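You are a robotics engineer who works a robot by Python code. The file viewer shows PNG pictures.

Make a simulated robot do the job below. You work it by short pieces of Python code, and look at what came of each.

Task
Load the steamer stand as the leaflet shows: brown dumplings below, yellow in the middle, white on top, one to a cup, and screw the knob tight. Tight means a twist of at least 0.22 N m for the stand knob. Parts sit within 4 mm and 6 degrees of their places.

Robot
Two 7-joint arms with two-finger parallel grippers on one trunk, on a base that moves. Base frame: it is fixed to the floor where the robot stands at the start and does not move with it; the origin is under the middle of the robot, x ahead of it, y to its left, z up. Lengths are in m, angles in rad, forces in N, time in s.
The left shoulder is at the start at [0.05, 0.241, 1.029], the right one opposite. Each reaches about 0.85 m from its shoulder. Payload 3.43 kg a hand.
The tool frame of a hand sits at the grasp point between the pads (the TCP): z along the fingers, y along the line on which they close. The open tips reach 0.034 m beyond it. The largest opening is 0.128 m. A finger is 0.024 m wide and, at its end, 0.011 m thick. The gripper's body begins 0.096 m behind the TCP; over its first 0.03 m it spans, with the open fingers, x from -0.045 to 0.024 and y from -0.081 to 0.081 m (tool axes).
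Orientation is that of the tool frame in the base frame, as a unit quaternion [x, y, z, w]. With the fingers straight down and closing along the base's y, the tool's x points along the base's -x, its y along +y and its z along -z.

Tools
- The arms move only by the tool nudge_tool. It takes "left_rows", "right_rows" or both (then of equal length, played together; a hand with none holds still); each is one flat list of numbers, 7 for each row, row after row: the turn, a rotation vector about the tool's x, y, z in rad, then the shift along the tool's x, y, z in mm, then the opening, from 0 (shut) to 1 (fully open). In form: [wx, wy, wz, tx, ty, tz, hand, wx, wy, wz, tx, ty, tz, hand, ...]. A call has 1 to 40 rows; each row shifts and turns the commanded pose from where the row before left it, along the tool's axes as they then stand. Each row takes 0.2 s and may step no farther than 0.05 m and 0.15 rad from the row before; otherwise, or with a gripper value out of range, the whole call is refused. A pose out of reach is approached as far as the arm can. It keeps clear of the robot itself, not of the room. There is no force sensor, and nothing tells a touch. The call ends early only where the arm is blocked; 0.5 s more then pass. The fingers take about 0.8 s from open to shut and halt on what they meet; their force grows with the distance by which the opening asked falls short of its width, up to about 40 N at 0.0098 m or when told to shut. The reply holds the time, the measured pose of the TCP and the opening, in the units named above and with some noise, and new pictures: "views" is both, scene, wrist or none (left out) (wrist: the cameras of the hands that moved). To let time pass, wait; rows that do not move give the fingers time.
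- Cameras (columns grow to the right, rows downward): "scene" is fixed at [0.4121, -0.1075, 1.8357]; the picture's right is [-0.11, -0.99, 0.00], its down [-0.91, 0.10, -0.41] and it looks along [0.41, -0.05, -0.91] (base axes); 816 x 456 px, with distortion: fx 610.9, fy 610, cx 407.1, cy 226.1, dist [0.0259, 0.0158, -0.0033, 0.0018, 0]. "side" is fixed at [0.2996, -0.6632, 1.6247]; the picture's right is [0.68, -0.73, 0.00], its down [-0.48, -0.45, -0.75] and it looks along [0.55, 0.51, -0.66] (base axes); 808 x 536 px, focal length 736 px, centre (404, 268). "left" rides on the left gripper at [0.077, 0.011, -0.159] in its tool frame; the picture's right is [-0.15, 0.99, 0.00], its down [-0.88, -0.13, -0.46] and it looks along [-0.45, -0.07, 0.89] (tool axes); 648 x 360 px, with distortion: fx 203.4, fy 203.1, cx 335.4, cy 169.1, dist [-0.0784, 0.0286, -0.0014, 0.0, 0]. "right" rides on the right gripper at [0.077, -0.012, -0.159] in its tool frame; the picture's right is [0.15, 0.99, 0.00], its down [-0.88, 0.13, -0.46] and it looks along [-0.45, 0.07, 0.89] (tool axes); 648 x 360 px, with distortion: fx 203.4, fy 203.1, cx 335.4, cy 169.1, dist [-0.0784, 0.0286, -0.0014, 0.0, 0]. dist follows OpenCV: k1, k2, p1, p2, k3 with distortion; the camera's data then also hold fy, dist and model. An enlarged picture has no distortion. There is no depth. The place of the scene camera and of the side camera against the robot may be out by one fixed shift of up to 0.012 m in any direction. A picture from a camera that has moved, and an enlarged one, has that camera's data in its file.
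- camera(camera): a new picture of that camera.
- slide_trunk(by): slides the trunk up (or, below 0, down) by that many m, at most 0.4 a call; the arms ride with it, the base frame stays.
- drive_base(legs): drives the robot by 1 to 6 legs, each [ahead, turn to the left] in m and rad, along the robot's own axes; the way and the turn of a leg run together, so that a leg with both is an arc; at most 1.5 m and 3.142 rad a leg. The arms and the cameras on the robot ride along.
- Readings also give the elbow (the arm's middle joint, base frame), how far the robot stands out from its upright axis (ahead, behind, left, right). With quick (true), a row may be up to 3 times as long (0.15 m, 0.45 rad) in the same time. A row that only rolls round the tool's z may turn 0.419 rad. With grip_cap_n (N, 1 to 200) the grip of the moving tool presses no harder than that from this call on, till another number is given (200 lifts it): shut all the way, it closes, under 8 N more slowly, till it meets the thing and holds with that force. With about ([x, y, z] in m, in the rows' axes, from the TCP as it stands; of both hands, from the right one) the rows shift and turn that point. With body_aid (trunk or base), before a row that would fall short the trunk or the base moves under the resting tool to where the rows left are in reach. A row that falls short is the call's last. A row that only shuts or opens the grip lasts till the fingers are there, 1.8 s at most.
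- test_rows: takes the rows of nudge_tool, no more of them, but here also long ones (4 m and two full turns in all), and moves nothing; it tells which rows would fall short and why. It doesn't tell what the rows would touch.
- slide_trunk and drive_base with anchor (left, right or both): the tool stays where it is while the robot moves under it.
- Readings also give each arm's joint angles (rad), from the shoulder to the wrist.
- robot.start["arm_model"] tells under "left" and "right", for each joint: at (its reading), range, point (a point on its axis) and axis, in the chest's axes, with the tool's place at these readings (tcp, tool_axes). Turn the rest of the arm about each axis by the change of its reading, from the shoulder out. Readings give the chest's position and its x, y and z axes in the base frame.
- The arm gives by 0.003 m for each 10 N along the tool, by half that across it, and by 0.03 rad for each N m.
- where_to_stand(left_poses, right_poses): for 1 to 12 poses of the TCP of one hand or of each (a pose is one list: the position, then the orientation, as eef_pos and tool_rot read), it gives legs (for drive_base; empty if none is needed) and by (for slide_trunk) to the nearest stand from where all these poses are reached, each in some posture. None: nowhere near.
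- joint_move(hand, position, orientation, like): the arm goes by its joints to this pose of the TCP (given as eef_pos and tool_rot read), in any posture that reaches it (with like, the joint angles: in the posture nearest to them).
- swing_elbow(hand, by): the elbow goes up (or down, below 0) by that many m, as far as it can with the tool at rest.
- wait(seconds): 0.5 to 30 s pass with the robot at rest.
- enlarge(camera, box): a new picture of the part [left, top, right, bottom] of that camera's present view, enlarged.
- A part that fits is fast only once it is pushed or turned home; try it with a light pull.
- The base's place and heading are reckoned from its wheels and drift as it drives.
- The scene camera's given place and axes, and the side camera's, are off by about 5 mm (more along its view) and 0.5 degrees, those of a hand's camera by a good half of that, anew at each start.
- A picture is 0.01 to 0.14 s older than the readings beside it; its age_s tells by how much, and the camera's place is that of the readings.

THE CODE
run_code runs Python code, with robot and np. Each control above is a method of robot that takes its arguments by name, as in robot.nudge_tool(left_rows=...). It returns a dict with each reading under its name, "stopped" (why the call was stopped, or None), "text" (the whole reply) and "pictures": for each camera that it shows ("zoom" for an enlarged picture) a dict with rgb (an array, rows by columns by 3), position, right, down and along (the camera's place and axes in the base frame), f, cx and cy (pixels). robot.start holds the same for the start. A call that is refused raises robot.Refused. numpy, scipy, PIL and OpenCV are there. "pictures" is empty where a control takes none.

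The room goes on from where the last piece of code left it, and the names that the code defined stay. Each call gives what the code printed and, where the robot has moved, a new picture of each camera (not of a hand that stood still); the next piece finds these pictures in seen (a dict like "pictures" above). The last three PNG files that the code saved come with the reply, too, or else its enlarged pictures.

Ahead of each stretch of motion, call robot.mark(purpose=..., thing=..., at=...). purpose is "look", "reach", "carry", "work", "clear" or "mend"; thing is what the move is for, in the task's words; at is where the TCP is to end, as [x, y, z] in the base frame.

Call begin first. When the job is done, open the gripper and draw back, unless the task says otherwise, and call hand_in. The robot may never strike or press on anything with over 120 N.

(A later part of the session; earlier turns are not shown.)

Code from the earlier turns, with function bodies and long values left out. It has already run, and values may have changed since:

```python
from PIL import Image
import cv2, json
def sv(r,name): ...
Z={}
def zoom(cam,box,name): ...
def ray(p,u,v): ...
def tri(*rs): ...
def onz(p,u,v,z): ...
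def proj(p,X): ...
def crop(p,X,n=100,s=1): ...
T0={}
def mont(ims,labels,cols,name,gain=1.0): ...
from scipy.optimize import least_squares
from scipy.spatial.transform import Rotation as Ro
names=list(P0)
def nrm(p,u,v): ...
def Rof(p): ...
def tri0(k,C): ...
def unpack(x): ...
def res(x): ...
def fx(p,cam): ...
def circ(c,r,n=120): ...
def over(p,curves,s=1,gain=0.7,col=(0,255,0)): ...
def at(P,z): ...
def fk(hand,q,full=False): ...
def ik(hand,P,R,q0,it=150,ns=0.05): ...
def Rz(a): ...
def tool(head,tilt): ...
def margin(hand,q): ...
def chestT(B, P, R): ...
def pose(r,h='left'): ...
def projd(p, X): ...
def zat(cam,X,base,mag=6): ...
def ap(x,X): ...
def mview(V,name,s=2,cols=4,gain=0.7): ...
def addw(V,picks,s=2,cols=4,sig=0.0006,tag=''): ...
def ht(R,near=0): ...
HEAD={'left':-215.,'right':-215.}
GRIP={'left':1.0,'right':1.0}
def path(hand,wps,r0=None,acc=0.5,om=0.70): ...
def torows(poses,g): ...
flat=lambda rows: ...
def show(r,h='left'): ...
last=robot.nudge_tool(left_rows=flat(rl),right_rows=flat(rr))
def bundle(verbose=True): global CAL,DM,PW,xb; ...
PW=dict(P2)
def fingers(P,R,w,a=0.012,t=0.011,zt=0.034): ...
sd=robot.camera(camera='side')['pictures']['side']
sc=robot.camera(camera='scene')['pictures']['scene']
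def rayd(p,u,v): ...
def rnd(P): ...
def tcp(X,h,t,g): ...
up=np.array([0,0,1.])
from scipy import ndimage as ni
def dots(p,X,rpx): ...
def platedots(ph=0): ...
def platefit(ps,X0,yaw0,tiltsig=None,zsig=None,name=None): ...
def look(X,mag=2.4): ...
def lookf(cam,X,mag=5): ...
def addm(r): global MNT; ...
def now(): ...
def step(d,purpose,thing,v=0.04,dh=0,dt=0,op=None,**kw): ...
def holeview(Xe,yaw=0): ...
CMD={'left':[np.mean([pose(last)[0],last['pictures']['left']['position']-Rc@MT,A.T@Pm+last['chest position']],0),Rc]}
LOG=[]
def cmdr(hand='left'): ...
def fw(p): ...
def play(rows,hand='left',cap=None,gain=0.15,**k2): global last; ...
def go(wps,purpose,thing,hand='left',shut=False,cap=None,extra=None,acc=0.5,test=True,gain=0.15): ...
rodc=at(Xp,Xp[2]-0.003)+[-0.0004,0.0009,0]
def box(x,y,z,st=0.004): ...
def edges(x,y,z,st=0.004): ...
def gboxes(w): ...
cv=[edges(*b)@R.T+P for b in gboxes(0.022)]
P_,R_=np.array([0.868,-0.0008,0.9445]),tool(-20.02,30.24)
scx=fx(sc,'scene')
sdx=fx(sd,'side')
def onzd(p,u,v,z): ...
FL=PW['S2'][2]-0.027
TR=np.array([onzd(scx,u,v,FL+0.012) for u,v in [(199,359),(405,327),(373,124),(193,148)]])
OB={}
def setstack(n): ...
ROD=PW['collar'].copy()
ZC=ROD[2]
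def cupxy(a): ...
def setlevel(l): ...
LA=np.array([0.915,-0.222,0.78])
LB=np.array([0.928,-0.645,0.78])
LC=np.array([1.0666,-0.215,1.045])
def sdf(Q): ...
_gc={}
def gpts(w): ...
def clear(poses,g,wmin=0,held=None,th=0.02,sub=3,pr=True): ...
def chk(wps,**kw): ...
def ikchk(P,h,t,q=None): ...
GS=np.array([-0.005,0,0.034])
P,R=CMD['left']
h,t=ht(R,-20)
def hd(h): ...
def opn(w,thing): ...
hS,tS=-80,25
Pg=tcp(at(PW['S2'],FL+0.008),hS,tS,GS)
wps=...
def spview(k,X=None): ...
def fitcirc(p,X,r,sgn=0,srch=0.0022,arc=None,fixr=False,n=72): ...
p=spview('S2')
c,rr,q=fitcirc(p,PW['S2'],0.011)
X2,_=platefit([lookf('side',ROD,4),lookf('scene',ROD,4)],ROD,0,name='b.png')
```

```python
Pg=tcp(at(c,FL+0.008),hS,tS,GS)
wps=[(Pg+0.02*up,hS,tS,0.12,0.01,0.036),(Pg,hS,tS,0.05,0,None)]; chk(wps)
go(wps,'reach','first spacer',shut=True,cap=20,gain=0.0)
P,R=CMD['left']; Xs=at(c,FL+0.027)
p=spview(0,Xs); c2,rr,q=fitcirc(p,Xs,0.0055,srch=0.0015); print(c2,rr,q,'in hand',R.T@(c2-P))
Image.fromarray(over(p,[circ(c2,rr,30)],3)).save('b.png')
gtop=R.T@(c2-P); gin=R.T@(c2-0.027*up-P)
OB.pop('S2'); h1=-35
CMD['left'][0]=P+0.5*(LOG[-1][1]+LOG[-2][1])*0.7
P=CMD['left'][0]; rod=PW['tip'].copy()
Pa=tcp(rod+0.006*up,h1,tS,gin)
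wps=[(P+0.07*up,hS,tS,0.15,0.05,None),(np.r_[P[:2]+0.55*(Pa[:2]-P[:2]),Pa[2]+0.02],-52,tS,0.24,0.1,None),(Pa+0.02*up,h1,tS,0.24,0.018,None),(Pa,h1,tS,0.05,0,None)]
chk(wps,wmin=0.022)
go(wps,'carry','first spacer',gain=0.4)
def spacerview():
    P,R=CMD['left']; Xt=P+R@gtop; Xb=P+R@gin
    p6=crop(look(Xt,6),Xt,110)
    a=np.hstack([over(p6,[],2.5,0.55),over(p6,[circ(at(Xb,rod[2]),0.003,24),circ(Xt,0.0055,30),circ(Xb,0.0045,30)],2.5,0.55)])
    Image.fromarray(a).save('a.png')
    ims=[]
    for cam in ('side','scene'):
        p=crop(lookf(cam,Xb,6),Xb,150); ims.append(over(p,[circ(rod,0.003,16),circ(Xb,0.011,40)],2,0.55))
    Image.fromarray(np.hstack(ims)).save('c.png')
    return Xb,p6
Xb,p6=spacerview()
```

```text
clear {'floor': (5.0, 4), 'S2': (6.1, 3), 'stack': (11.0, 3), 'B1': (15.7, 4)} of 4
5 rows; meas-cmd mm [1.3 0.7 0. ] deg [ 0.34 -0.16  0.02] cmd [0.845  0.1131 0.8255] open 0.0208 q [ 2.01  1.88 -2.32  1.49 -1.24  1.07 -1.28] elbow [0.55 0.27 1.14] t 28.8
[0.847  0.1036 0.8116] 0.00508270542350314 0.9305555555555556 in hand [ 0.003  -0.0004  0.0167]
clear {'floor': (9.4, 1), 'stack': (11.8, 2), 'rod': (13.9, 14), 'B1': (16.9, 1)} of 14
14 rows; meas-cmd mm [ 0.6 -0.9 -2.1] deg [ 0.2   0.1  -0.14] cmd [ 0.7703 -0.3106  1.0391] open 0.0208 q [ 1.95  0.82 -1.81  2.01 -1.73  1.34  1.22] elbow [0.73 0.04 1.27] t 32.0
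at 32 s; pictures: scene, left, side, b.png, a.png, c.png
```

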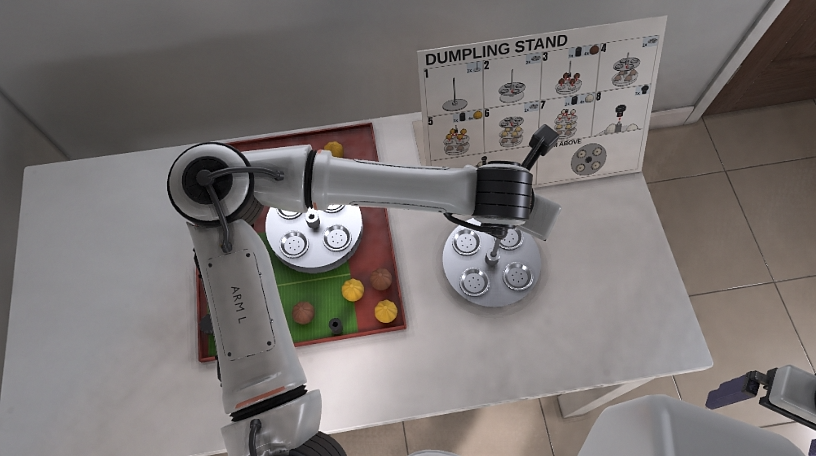

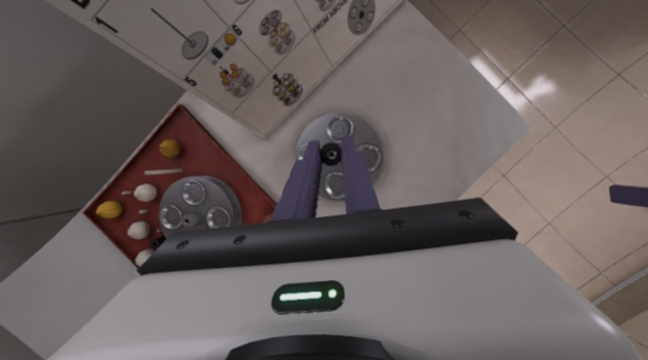

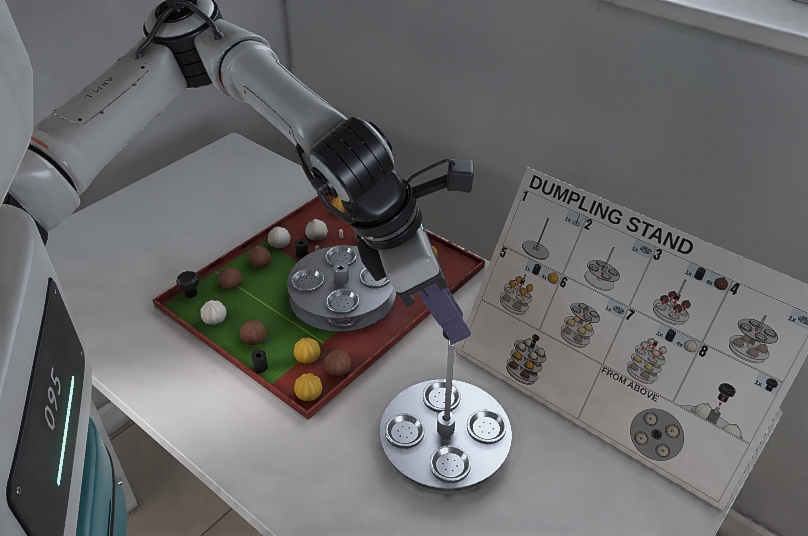

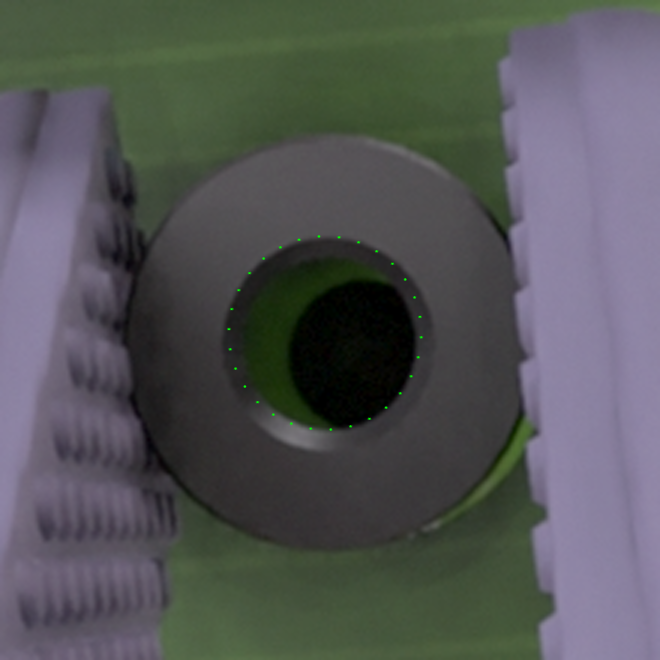

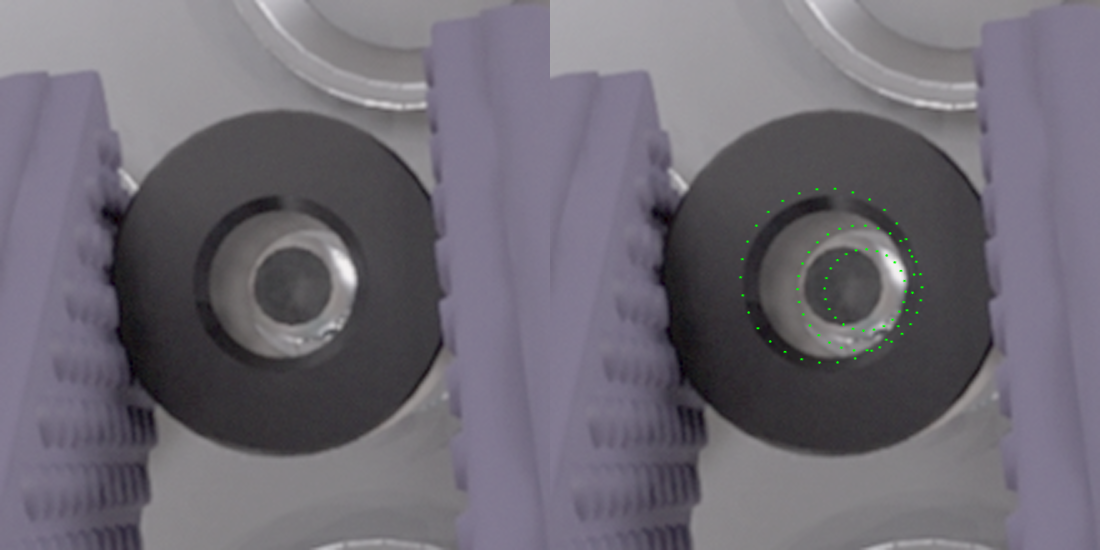

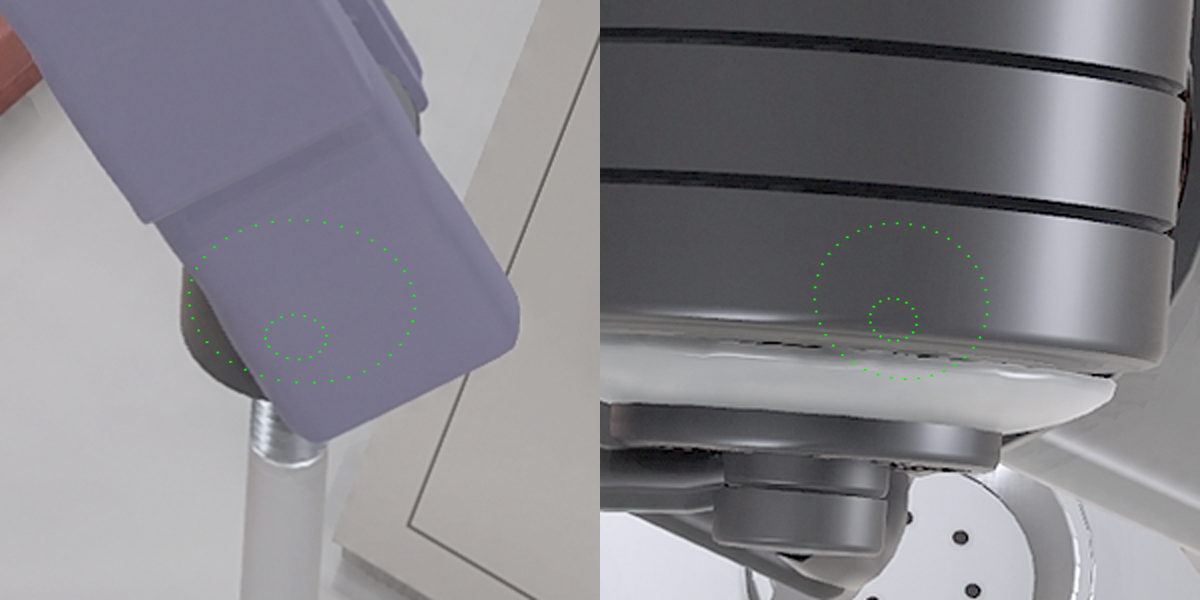

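```python
def pk(p,u,v,s,z): return onz(p,(u+.5)/s-.5,(v+.5)/s-.5,z)
def thread(p6,uv_top,uv_rod,thing,H=0.027,s=2.5,depth=0.018):
    global gtop,gin,rodc
    P,R=CMD['left']; h,t=HEAD['left'],TILT
    Xt=pk(p6,*uv_top,s,(P+R@gtop)[2]); gtop=R.T@(Xt-P); gin=R.T@(Xt-H*up-P)
    rodc=pk(p6,*uv_rod,s,rod[2]); print('offset mm',(rodc-Xt+H*up)*1000,'rod vs fixed',(rodc-rod)*1000)
    zb=Xt[2]-H
    go([(tcp(at(rodc,max(zb-0.003,rod[2]+0.003)),h,t,gin),h,t,0.008,0.001,None),(tcp(rodc-0.004*up,h,t,gin),h,t,0.015,0.002,None),(tcp(rodc-depth*up,h,t,gin),h,t,0.04,0,None)],'carry',thing,gain=0.3)
TILT=tS
thread(p6,(283,283),(293,286),'first spacer')
Xb,p6=spacerview()
```

```text
offset mm [ 1.88    0.9961 -5.1512] rod vs fixed [1.4774 0.6987 0.    ]
6 rows; meas-cmd mm [ 0.1 -1.6 -0.1] deg [ 0.22  0.09 -0.25] cmd [ 0.7724 -0.3099  1.0151] open 0.0208 q [ 1.9   0.83 -1.83  2.02 -1.78  1.31  1.23] elbow [0.73 0.04 1.26] t 33.4
at 33 s; pictures: scene, left, side, a.png, c.png
```

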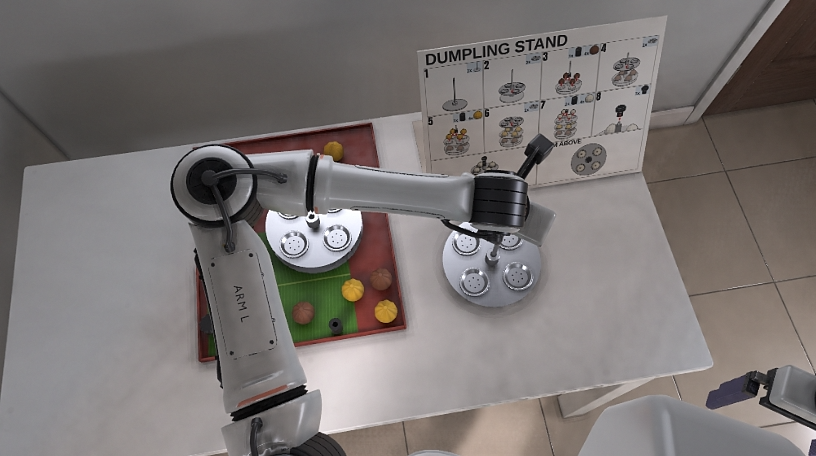

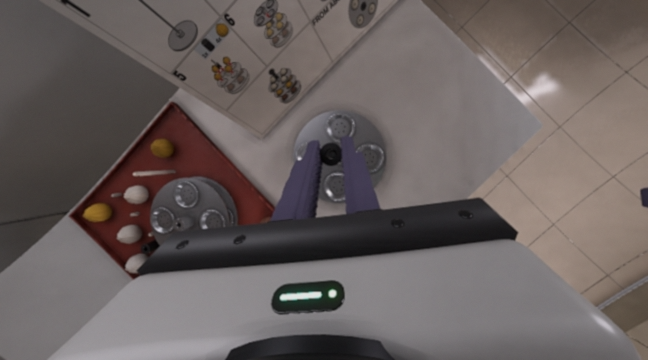

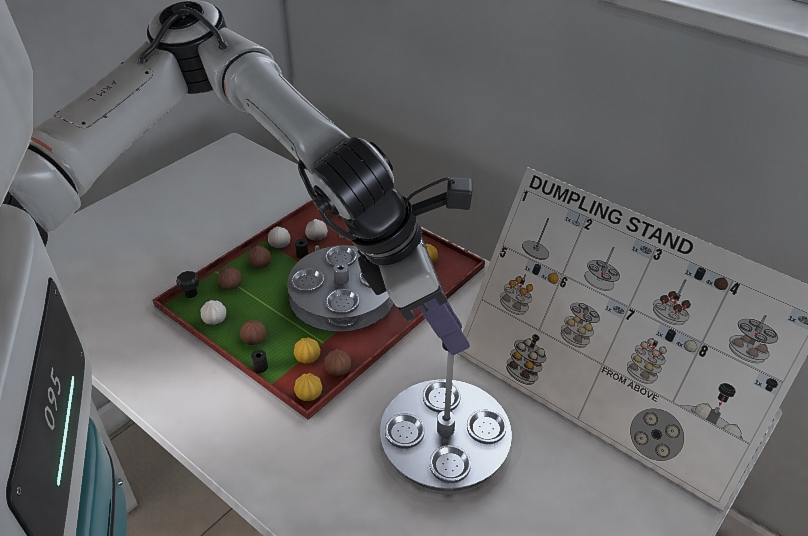

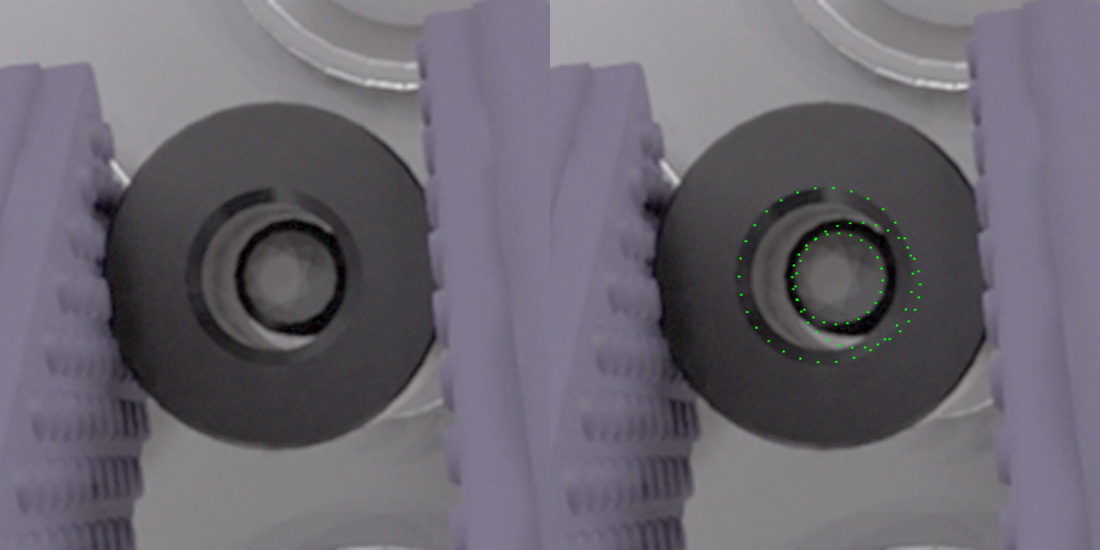

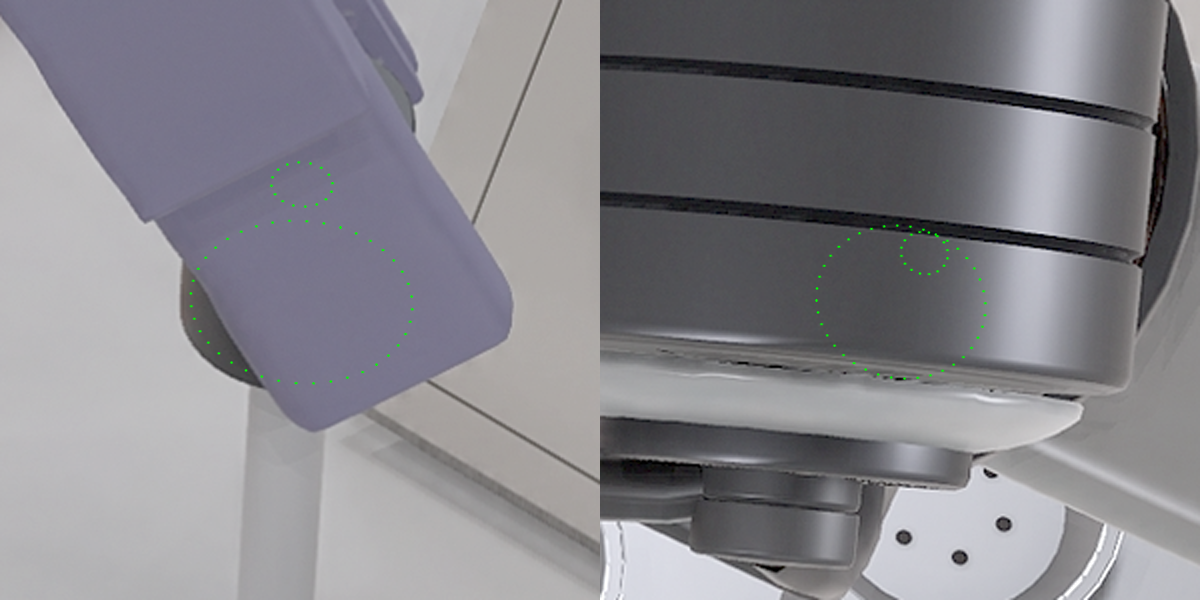

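```python
P,R=CMD['left']; Pe=P.copy(); Pe[2]+=ZC+0.030+0.001-(P+R@gin)[2]
wps=[(Pe+0.012*up,h1,tS,0.10,0.004,None),(Pe,h1,tS,0.02,0,None)]
o=chk(wps,wmin=0.022)
if o.get('rod',(99,))[0]>4:
    go(wps,'carry','first spacer',gain=0.3,acc=0.3)
    Xb,p6=spacerview()
OB['sp']=[(ROD[:2],0.011,0.78,ZC+0.057)]
def dgrasp(X,h,t,zl=0.0075):
    """X: base centre of the dumpling; lowest finger corner zl above it"""
    gx=-0.002*np.sign(t); return tcp(np.array(X)+(zl+0.010*abs(np.sin(np.radians(t))))*up,h,t,[gx,0,0.034])
for a in (135,225,45,315):
    for h,t in [((a-180+dh),t) for dh in (0,) for t in (0,6,12)]+[((a if a<180 else a-360),t) for t in (-4,-8,-12)]:
        if h>100: h-=360
        P=dgrasp(np.r_[cupxy(a),ZC+0.005],h,t); o=clear([(P,tool(h,t))],[0.05/0.128],sub=1,pr=False,th=0.04)
        for k in ('floor','plate','cups'): o.pop(k,0)
        print(a,h,t,[(k,v[0]) for k,v in o.items()],ikchk(P,h,t))
```

```text
clear {'rod': (5.9, 9), 'shub': (6.1, 10)} of 10
10 rows; meas-cmd mm [-0.3 -0.7  0. ] deg [-0.05 -0.06  0.17] cmd [ 0.7724 -0.3104  0.8755] open 0.0208 q [ 1.62  0.78 -1.98  1.98 -2.15  1.1   1.41] elbow [0.74 0.02 1.2 ] t 35.8
135 -45 0 [('rod', 7.1), ('sp', 36.6), ('shub', 37.7)] (array([ 1.49,  0.75, -1.8 ,  1.76, -1.69,  1.3 ,  0.86]), np.float64(0.0), np.float64(0.7))
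135 -45 6 [('rod', 17.3), ('shub', 36.1), ('sp', 37.1)] (array([ 1.48,  0.81, -1.8 ,  1.87, -1.81,  1.25,  0.95]), np.float64(0.0), np.float64(0.64))
135 -45 12 [('rod', 26.4), ('shub', 36.3), ('sp', 37.3)] (array([ 1.45,  0.87, -1.79,  1.98, -1.96,  1.2 ,  1.03]), np.float64(0.0), np.float64(0.53))
135 -225 -4 [('rod', 7.5), ('shub', 36.0), ('sp', 36.7)] (array([ 0.41,  0.05, -0.18,  1.87, -2.85,  2.  ,  2.99]), np.float64(0.1463), np.float64(0.01))
135 -225 -8 [('rod', 17.7), ('shub', 36.1), ('sp', 37.1)] (array([ 0.36,  0.06, -0.16,  1.94, -2.85,  2.  ,  2.99]), np.float64(0.1315), np.float64(0.01))
135 -225 -12 [('rod', 28.2), ('shub', 36.3), ('sp', 37.3)] (array([ 0.3 ,  0.06, -0.15,  2.01, -2.85,  2.  ,  2.99]), np.float64(0.1188), np.float64(0.01))
225 45 0 [('rod', 7.1), ('sp', 36.6), ('shub', 37.7)] (array([ 1.42,  0.51, -1.69,  1.51, -1.69,  1.37,  2.42]), np.float64(0.0), np.float64(0.59))
225 45 6 [('rod', 17.3), ('shub', 36.1), ('sp', 37.1)] (array([ 1.44,  0.45, -1.72,  1.49, -1.74,  1.44,  2.48]), np.float64(0.0), np.float64(0.52))
225 45 12 [('rod', 26.4), ('shub', 36.3), ('sp', 37.3)] (array([ 1.46,  0.38, -1.75,  1.47, -1.78,  1.51,  2.53]), np.float64(0.0), np.float64(0.47))
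225 -135 -4 [('rod', 7.5), ('shub', 36.0), ('sp', 36.7)] (array([ 1.54,  0.45, -1.86,  1.5 , -1.62,  1.32, -0.67]), np.float64(0.0), np.float64(0.69))
225 -135 -8 [('rod', 17.7), ('shub', 36.1), ('sp', 37.1)] (array([ 1.55,  0.4 , -1.89,  1.49, -1.65,  1.36, -0.63]), np.float64(0.0), np.float64(0.65))
225 -135 -12 [('rod', 28.2), ('shub', 36.3), ('sp', 37.3)] (array([ 1.56,  0.35, -1.91,  1.47, -1.67,  1.4 , -0.59]), np.float64(0.0), np.float64(0.6))
45 -135 0 [('rod', 7.1), ('sp', 36.6), ('shub', 37.7)] (array([ 1.51,  0.72, -1.82,  1.47, -1.59,  1.28, -0.97]), np.float64(0.0), np.float64(0.73))
45 -135 6 [('rod', 17.3), ('shub', 36.1), ('sp', 37.1)] (array([ 1.49,  0.76, -1.79,  1.44, -1.5 ,  1.24, -1.07]), np.float64(0.0), np.float64(0.77))
45 -135 12 [('rod', 26.4), ('shub', 36.3), ('sp', 37.3)] (array([ 1.47,  0.8 , -1.76,  1.4 , -1.4 ,  1.21, -1.19]), np.float64(0.0), np.float64(0.79))
45 45 -4 [('rod', 7.5), ('shub', 36.0), ('sp', 36.7)] (array([ 1.42,  0.75, -1.68,  1.46, -1.59,  1.31,  2.1 ]), np.float64(0.0), np.float64(0.69))
45 45 -8 [('rod', 17.7), ('shub', 36.1), ('sp', 37.1)] (array([ 1.41,  0.78, -1.67,  1.43, -1.53,  1.28,  2.03]), np.float64(0.0), np.float64(0.72))
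45 45 -12 [('rod', 28.2), ('shub', 36.3), ('sp', 37.3)] (array([ 1.4 ,  0.8 , -1.66,  1.4 , -1.46,  1.26,  1.96]), np.float64(0.0), np.float64(0.75))
315 -225 0 [('rod', 7.1), ('sp', 36.6), ('shub', 37.7)] (array([ 0.78,  0.01, -0.22,  1.22, -2.85,  1.97,  2.99]), np.float64(0.0913), np.float64(0.01))
315 -225 6 [('rod', 17.3), ('shub', 36.1), ('sp', 37.1)] (array([ 0.88, -0.  , -0.23,  1.04, -2.85,  1.99,  2.99]), np.float64(0.0835), np.float64(0.01))
315 -225 12 [('rod', 26.4), ('shub', 36.3), ('sp', 37.3)] (array([ 1.05,  0.08, -0.53,  0.78, -2.61,  1.94,  2.99]), np.float64(0.0745), np.float64(0.01))
315 -45 -4 [('rod', 7.5), ('shub', 36.0), ('sp', 36.7)] (array([ 1.48,  0.41, -1.77,  1.09, -1.5 ,  1.38,  0.51]), np.float64(0.0), np.float64(0.63))
315 -45 -8 [('rod', 17.7), ('shub', 36.1), ('sp', 37.1)] (array([ 1.47,  0.34, -1.78,  0.95, -1.45,  1.45,  0.43]), np.float64(0.0), np.float64(0.56))
315 -45 -12 [('rod', 28.2), ('shub', 36.3), ('sp', 37.3)] (array([ 1.46,  0.26, -1.78,  0.77, -1.41,  1.52,  0.34]), np.float64(0.0), np.float64(0.48))
at 36 s; pictures: scene, left, side, a.png, c.png
```

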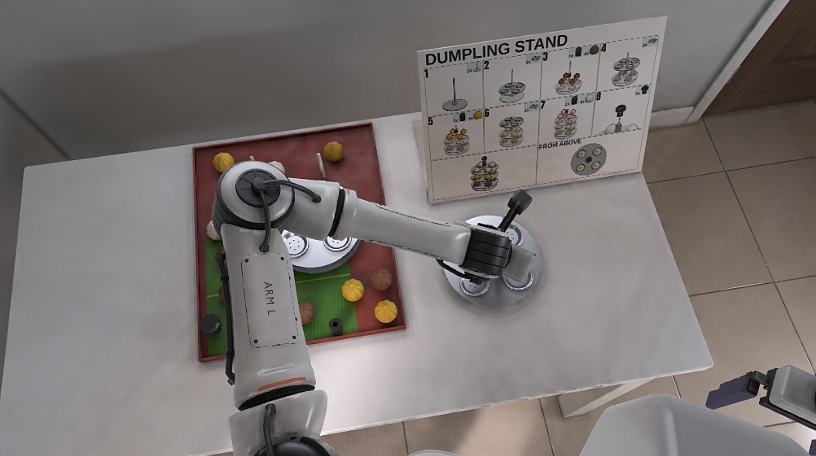

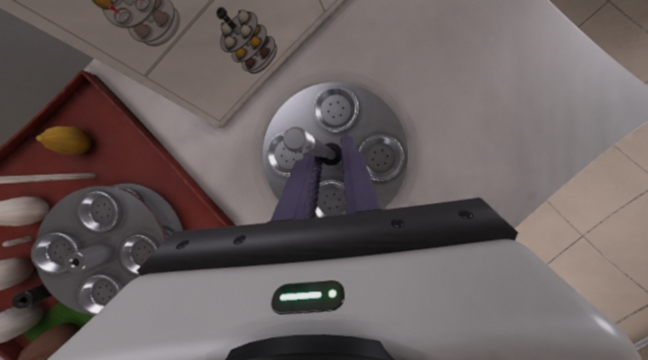

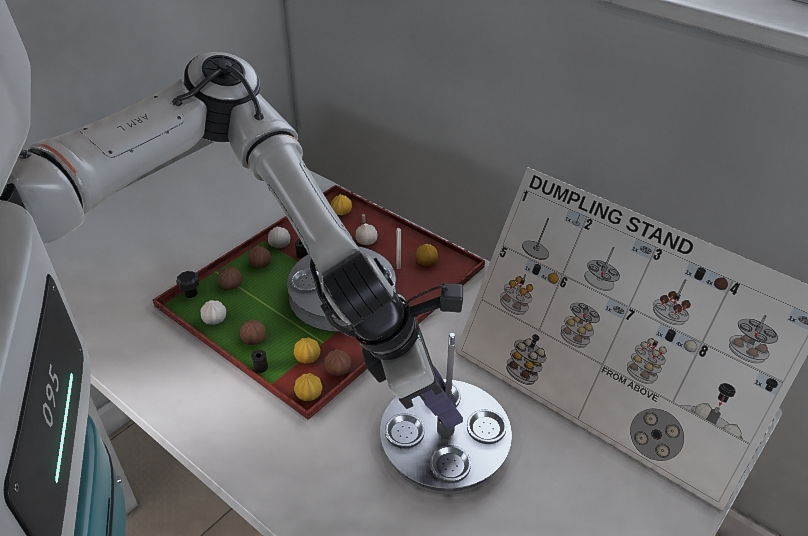

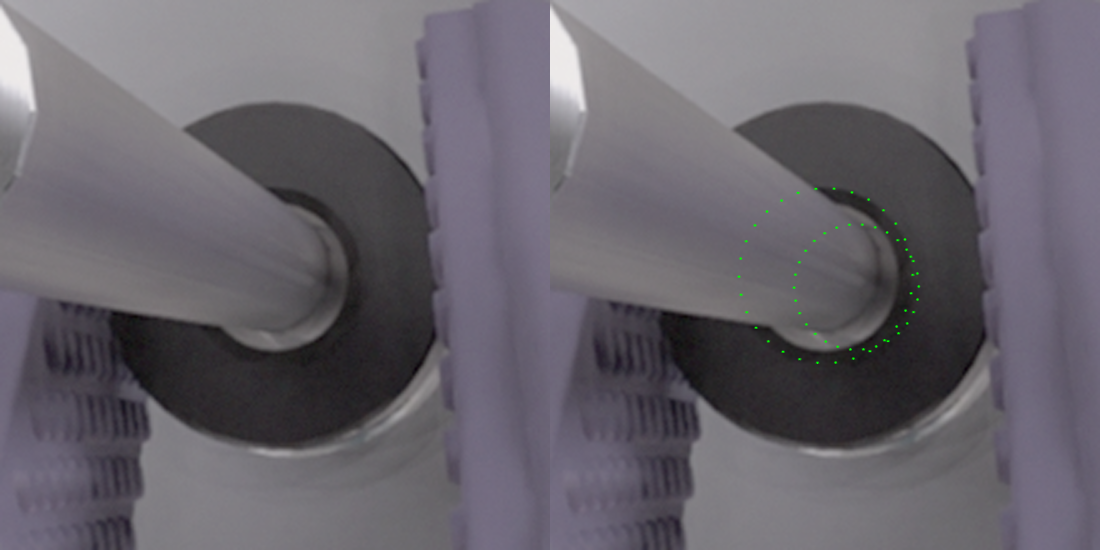

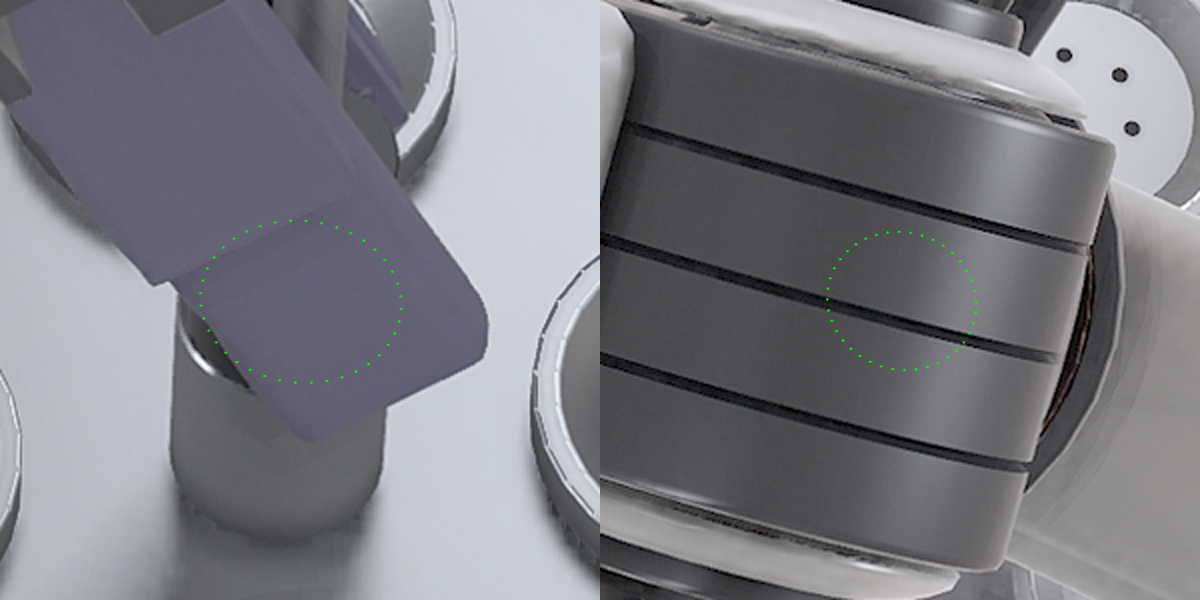

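```python
def opts(k,ts,w=0.052,hs=range(-120,76,15)):
    for t in ts:
        s=[]
        for h in hs:
            P=dgrasp(at(PW[k],FL),h,t); o=clear([(P,tool(h,t))],[w/0.128],sub=1,pr=False,th=0.05); o.pop(k,0); o.pop('floor',0)
            kk,v=list(o.items())[0]; s.append('%d:%s %.0f'%(h,kk,v[0]))
        print(k,t,' | '.join(s))
for k in ['B1','B2','B3','B4']: opts(k,(8,-8))
```

```text
B1 8 -120:W1 10 | -105:W1 3 | -90:W1 1 | -75:W1 3 | -60:W1 1 | -45:W1 2 | -30:W1 9 | -15:wall 12 | 0:wall 13 | 15:wall 11 | 30:wall 11 | 45:wall 14 | 60:W1 9 | 75:W1 2
B1 -8 -120:W1 9 | -105:W1 2 | -90:W1 1 | -75:W1 3 | -60:W1 1 | -45:W1 3 | -30:W1 10 | -15:wall 11 | 0:wall 13 | 15:wall 12 | 30:wall 12 | 45:wall 16 | 60:W1 10 | 75:W1 3
B2 8 -120:K 2 | -105:K 1 | -90:K 0 | -75:K 8 | -60:B1 9 | -45:B1 14 | -30:wall 16 | -15:wall 15 | 0:wall 16 | 15:wall 14 | 30:K 4 | 45:K -1 | 60:K 2 | 75:K 1
B2 -8 -120:K 2 | -105:K 1 | -90:K 3 | -75:B1 10 | -60:B1 9 | -45:B1 14 | -30:wall 15 | -15:wall 14 | 0:wall 16 | 15:wall 15 | 30:K 8 | 45:K 1 | 60:K 2 | 75:K 1
B3 8 -120:wall 11 | -105:wall 10 | -90:wall 12 | -75:wall 11 | -60:wall 12 | -45:S3 14 | -30:S3 14 | -15:S3 11 | 0:S3 12 | 15:S3 20 | 30:W4 21 | 45:wall 16 | 60:wall 12 | 75:wall 11
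B3 -8 -120:wall 12 | -105:wall 11 | -90:wall 12 | -75:wall 10 | -60:wall 10 | -45:S3 11 | -30:S3 14 | -15:S3 14 | 0:S3 15 | 15:W4 20 | 30:W4 17 | 45:wall 14 | 60:wall 11 | 75:wall 10
B4 8 -120:wall 0 | -105:Y4 1 | -90:Y4 3 | -75:Y4 2 | -60:wall 0 | -45:wall 0 | -30:wall 0 | -15:Y3 -3 | 0:Y3 -6 | 15:Y3 -4 | 30:Y3 -6 | 45:Y3 -4 | 60:wall 0 | 75:Y4 1
B4 -8 -120:wall 0 | -105:Y4 1 | -90:Y4 3 | -75:Y4 2 | -60:wall 0 | -45:wall 0 | -30:wall 0 | -15:Y3 -5 | 0:Y3 -6 | 15:Y3 -4 | 30:Y3 -6 | 45:Y3 -3 | 60:wall 0 | 75:Y4 1
at 36 s; pictures: none, as the robot has not moved
```

```python
from scipy.spatial import ConvexHull
PZ=np.array([0,0.003,0.007,0.012,0.017,0.022,0.027,0.032,0.036]); PR=np.array([0.012,0.0158,0.0185,0.0198,0.0195,0.0175,0.012,0.006,0.003])
def dpts(X,Rd=np.eye(3),pr=None,n=48): return np.vstack([circ([0,0,z],r,n) for z,r in zip(PZ,PR if pr is None else pr)])@Rd.T+X
ANG=np.linspace(0,2*np.pi,90,endpoint=False); DIRS=np.c_[np.cos(ANG),np.sin(ANG)]
def outline(p,X,pr=None):
    uv=proj(p,dpts(X,pr=pr)); c=proj(p,X+0.015*up); H=ConvexHull(uv).equations
    den=DIRS@H[:,:2].T; num=-(H[:,:2]@c+H[:,2]); t=np.where(den>1e-9,num/np.maximum(den,1e-9),1e9).min(1)
    return c,t
def dedges(p,X,sr):
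    lab=cv2.cvtColor(np.ascontiguousarray(p['rgb']),cv2.COLOR_RGB2LAB).astype(float)*[0.6,1.5,1.5]; g=ni.gaussian_filter(lab,(1.2,1.2,0))
    mm=p['f']/np.linalg.norm(X-p['position'])/1000; c,t=outline(p,X); ds=np.linspace(-sr,sr,41)*mm; E=[];Wt=[]
    for d,tt in zip(DIRS,t):
        uv=c+(tt+ds)[:,None]*d; I=np.stack([ni.map_coordinates(g[...,i],[uv[:,1],uv[:,0]],order=1,mode='nearest') for i in range(3)],1)
        G=np.linalg.norm(np.gradient(I,axis=0),axis=1); i=G.argmax(); E.append(uv[i]); Wt.append(G[i])
    return np.array(E),np.minimum(np.array(Wt)/np.median(Wt),1),mm
def ddist(p,X,E,pr=None):
    H=ConvexHull(proj(p,dpts(X,pr=pr))).equations; return (E@H[:,:2].T+H[:,2]).max(1)
def dfit(ps,X,srs=(4,2.5,1.5),freez=False,mask=None):
    X=np.array(X,float); z0=X[2]
    for sr in srs:
        Es=[dedges(p,X,sr) for p in ps]
        if mask is not None: Es=[(E,W*mask(p,E),mm) for p,(E,W,mm) in zip(ps,Es)]
        s=least_squares(lambda x:np.r_[np.concatenate([W*ddist(p,x/1000,E)/mm/0.5 for p,(E,W,mm) in zip(ps,Es)]),(x[2]-z0*1000)/(2 if freez else 0.01)],X*1000,loss='cauchy',diff_step=1e-5); X=s.x/1000
    return X,np.mean(np.abs(s.fun[:-1])<1.5)
data=[(fx(T0[k,c],c),at(PW[k],FL)) for k in ['Y1','Y2','Y3','Y4','B1','B2','B3','W4','W1'] for c in ('scene','side') if not (c=='side' and k in('Y3','Y4','B3','W4'))]
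for it in range(2):
    Es=[dedges(p,X,2) for p,X in data]
    s=least_squares(lambda r:np.r_[np.concatenate([W*ddist(p,X,E,r/1000)/mm/0.5 for (p,X),(E,W,mm) in zip(data,Es)]),(r-PR*1000)/0.7],PR*1000,loss='cauchy',diff_step=1e-3); PR=s.x/1000; print(PR)
def dover(p,X,s=2):
    c,t=outline(p,X); im=over(p,[circ(X+0.036*up,0.003,12)],s)
    for u,v in c+t[:,None]*DIRS: cv2.circle(im,(int((u+.5)*s),int((v+.5)*s)),1,(0,255,0),-1)
    return im
mont([dover(p,X,1.5) for p,X in data[:8]],['']*8,4,'a.png')
```

```text
[0.012  0.0175 0.0192 0.02   0.0193 0.0173 0.012  0.006  0.0034]
[0.012  0.0175 0.0192 0.02   0.0193 0.0173 0.012  0.006  0.0034]
at 36 s; pictures: a.png
```

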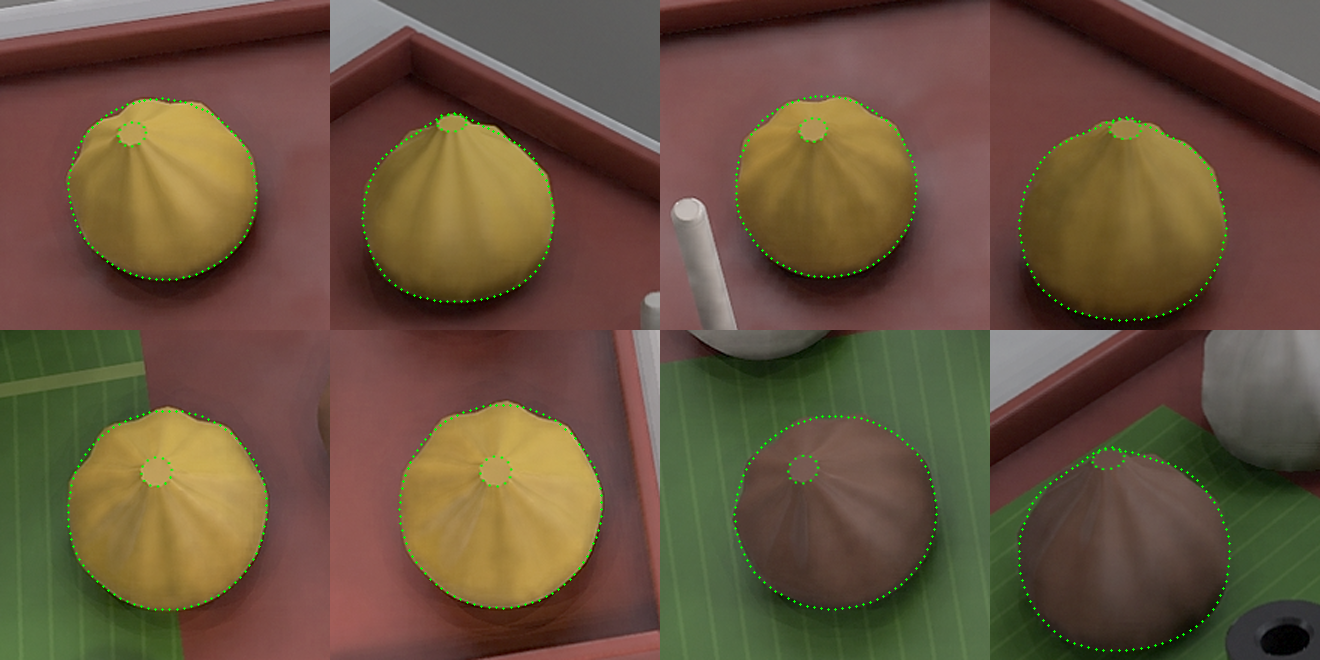

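```python
ZL=0.0065
P,R=CMD['left']; h,t=ht(R,-35)
hB,tB=-92,-8
Pg=dgrasp(at(PW['B4'],FL),hB,tB,ZL)
wps=[(P-0.045*hd(h)+0.035*up,h,t,0.12,0.03,None),(np.array([0.755,-0.17,0.925]),-65,8,0.24,0.06,0.049),(Pg+0.045*up,hB,tB,0.2,0,None)]
GRIP['left']=0.034/0.128; o=chk(wps,th=0.03); GRIP['left']=0
if o['rod'][0]>4:
    opn(0.034,'first spacer')
    go(wps,'reach','brown dumpling',gain=0.5)
    def dlook(k,name='a.png'):
        X0=at(PW[k],FL); p=crop(look(X0+0.015*up,5),X0+0.015*up,150); X,q=dfit([p],X0); print(k,'fit',X,'d mm',((X-X0)*1000).round(1),'q %.2f'%q)
        Image.fromarray(dover(p,X,2)).save(name); return X
    Xd=dlook('B4')
    Pg=dgrasp(Xd,hB,tB,ZL); p=look(Xd,3); Image.fromarray(over(p,fingers(Pg,tool(hB,tB),0.049),2)).save('b.png')
```

```text
clear {'sp': (4.9, 2), 'shub': (10.2, 1), 'rod': (11.9, 2), 'B4': (20.8, 12), 'Y4': (20.8, 12), 'cups': (28.5, 1)} of 12
1 rows; meas-cmd mm [-0.7  0.3 -0.7] deg [0.01 0.09 0.15] cmd [ 0.7723 -0.3106  0.8755] open 0.0338 q [ 1.62  0.78 -1.98  1.98 -2.15  1.1   1.41] elbow [0.74 0.02 1.2 ] t 36.6
12 rows; meas-cmd mm [-0.6 -0.2  1.1] deg [ 0.27 -0.03 -0.03] cmd [ 0.7727 -0.1156  0.8714] open 0.0489 q [ 1.79  1.13 -2.11  1.96 -1.64  1.36 -0.17] elbow [0.71 0.13 1.21] t 39.4
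B4 fit [ 0.7728 -0.1143  0.7846] d mm [ 0.1 -1.5 -0. ] q 0.91
at 39 s; pictures: scene, left, side, a.png, b.png
```

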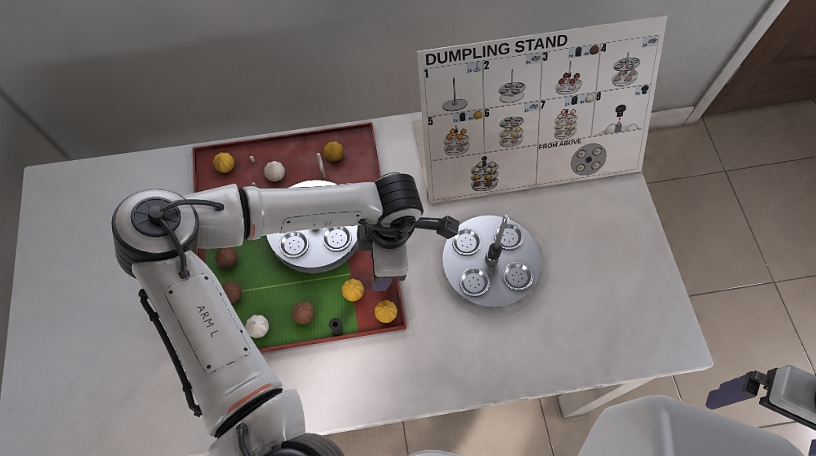

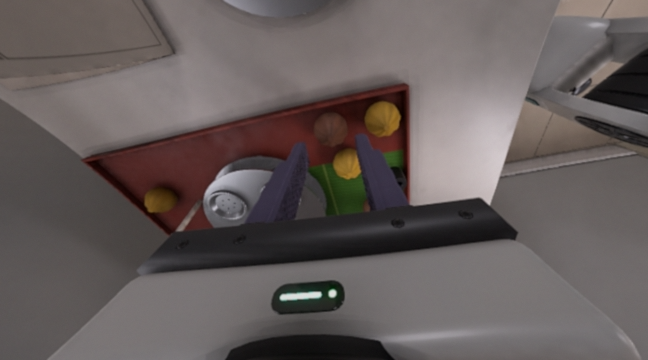

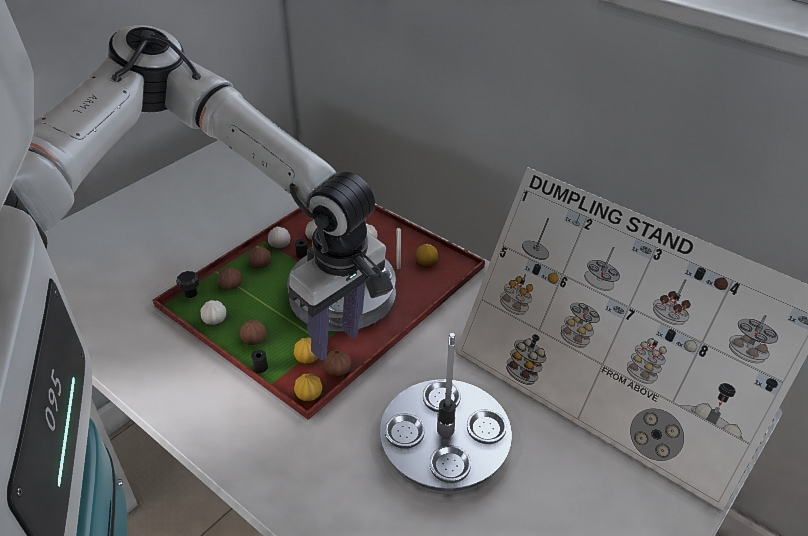

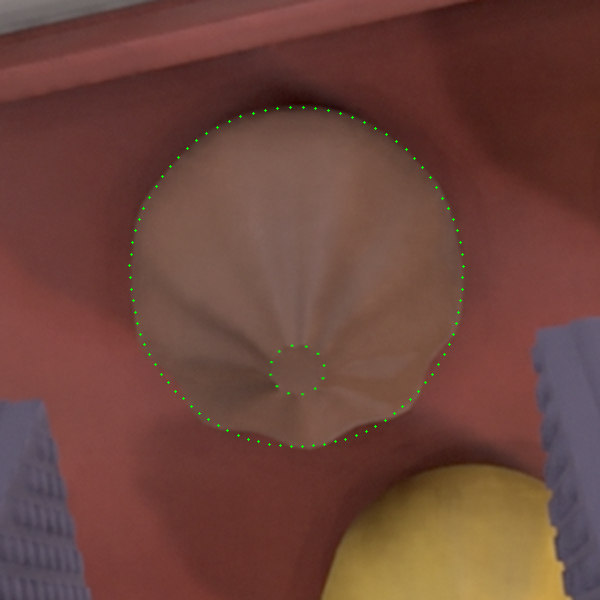

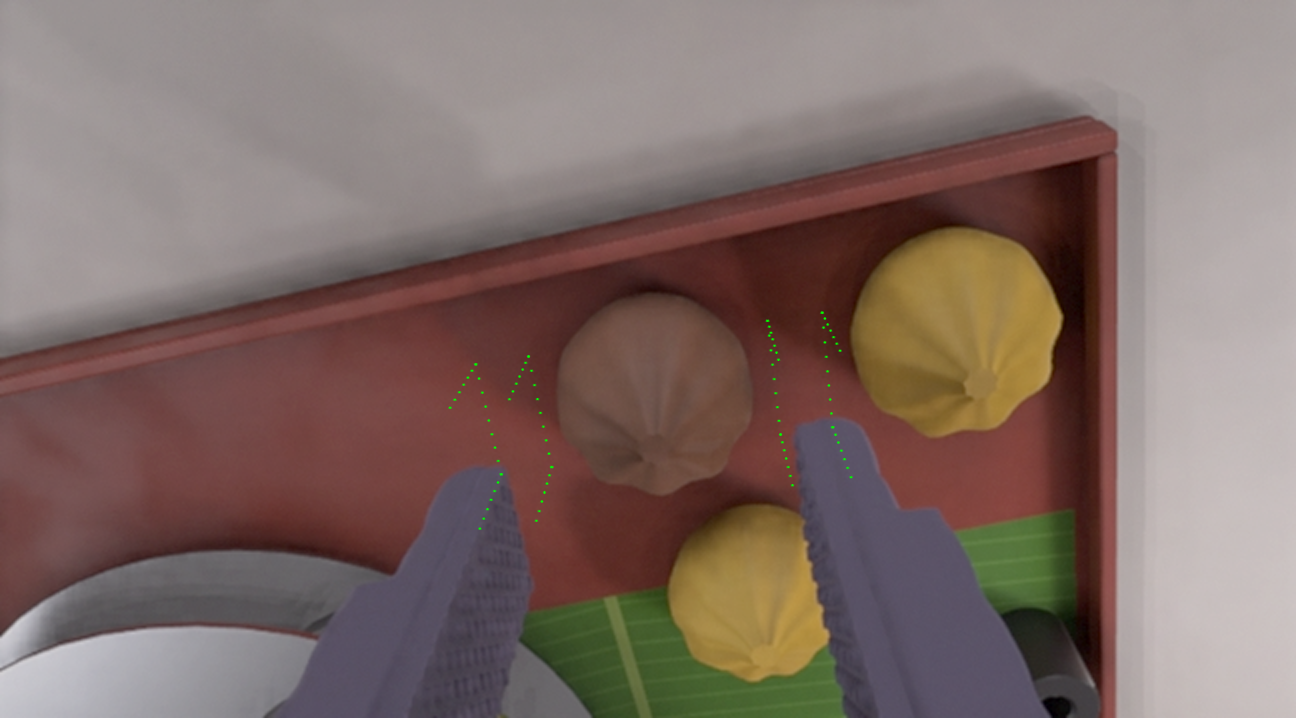

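```python
wps=[(Pg+0.025*up,hB,tB,0.1,0.005,None),(Pg,hB,tB,0.06,0,None)]
go(wps,'reach','brown dumpling',shut=True,cap=5,gain=0.2)
def fmask(p,E):
    P,R=CMD['left']; w=last['left_opening']; m=np.ones(len(E))
    for b in gboxes(w-0.002)[:4]:
        H=ConvexHull(proj(p,box(*b,st=0.02)@R.T+P)).equations; m*=((E@H[:,:2].T+H[:,2]).max(1)>2)
    return m
def inhand(X0,name='a.png',pr=True):
    p=crop(look(X0+0.015*up,4.5),X0+0.015*up,150); X,q=dfit([p],X0,srs=(3,2,1.2),mask=fmask); P,R=CMD['left']
    print('in hand',R.T@(X-P),'d mm',((X-X0)*1000).round(1),'q %.2f'%q)
    return X,dover(p,X,2)
X,im=inhand(Xd); P,R=CMD['left']; gd=R.T@(X-P)
p=crop(lookf('side',X+0.015*up,6),X+0.015*up,150)
Image.fromarray(np.hstack([im,over(p,fingers(P,R,last['left_opening']),2)])).save('a.png')
```

```text
5 rows; meas-cmd mm [-0.6 -1.5 -0.2] deg [-0.22 -0.03  0.13] cmd [ 0.7728 -0.1171  0.8264] open 0.0387 q [ 1.68  1.08 -2.14  1.9  -1.7   1.24 -0.14] elbow [0.72 0.11 1.2 ] t 41.9
in hand [ 0.0024 -0.0001  0.0419] d mm [ 0.   0.3 -0. ] q 0.97
at 42 s; pictures: scene, left, side, a.png
```

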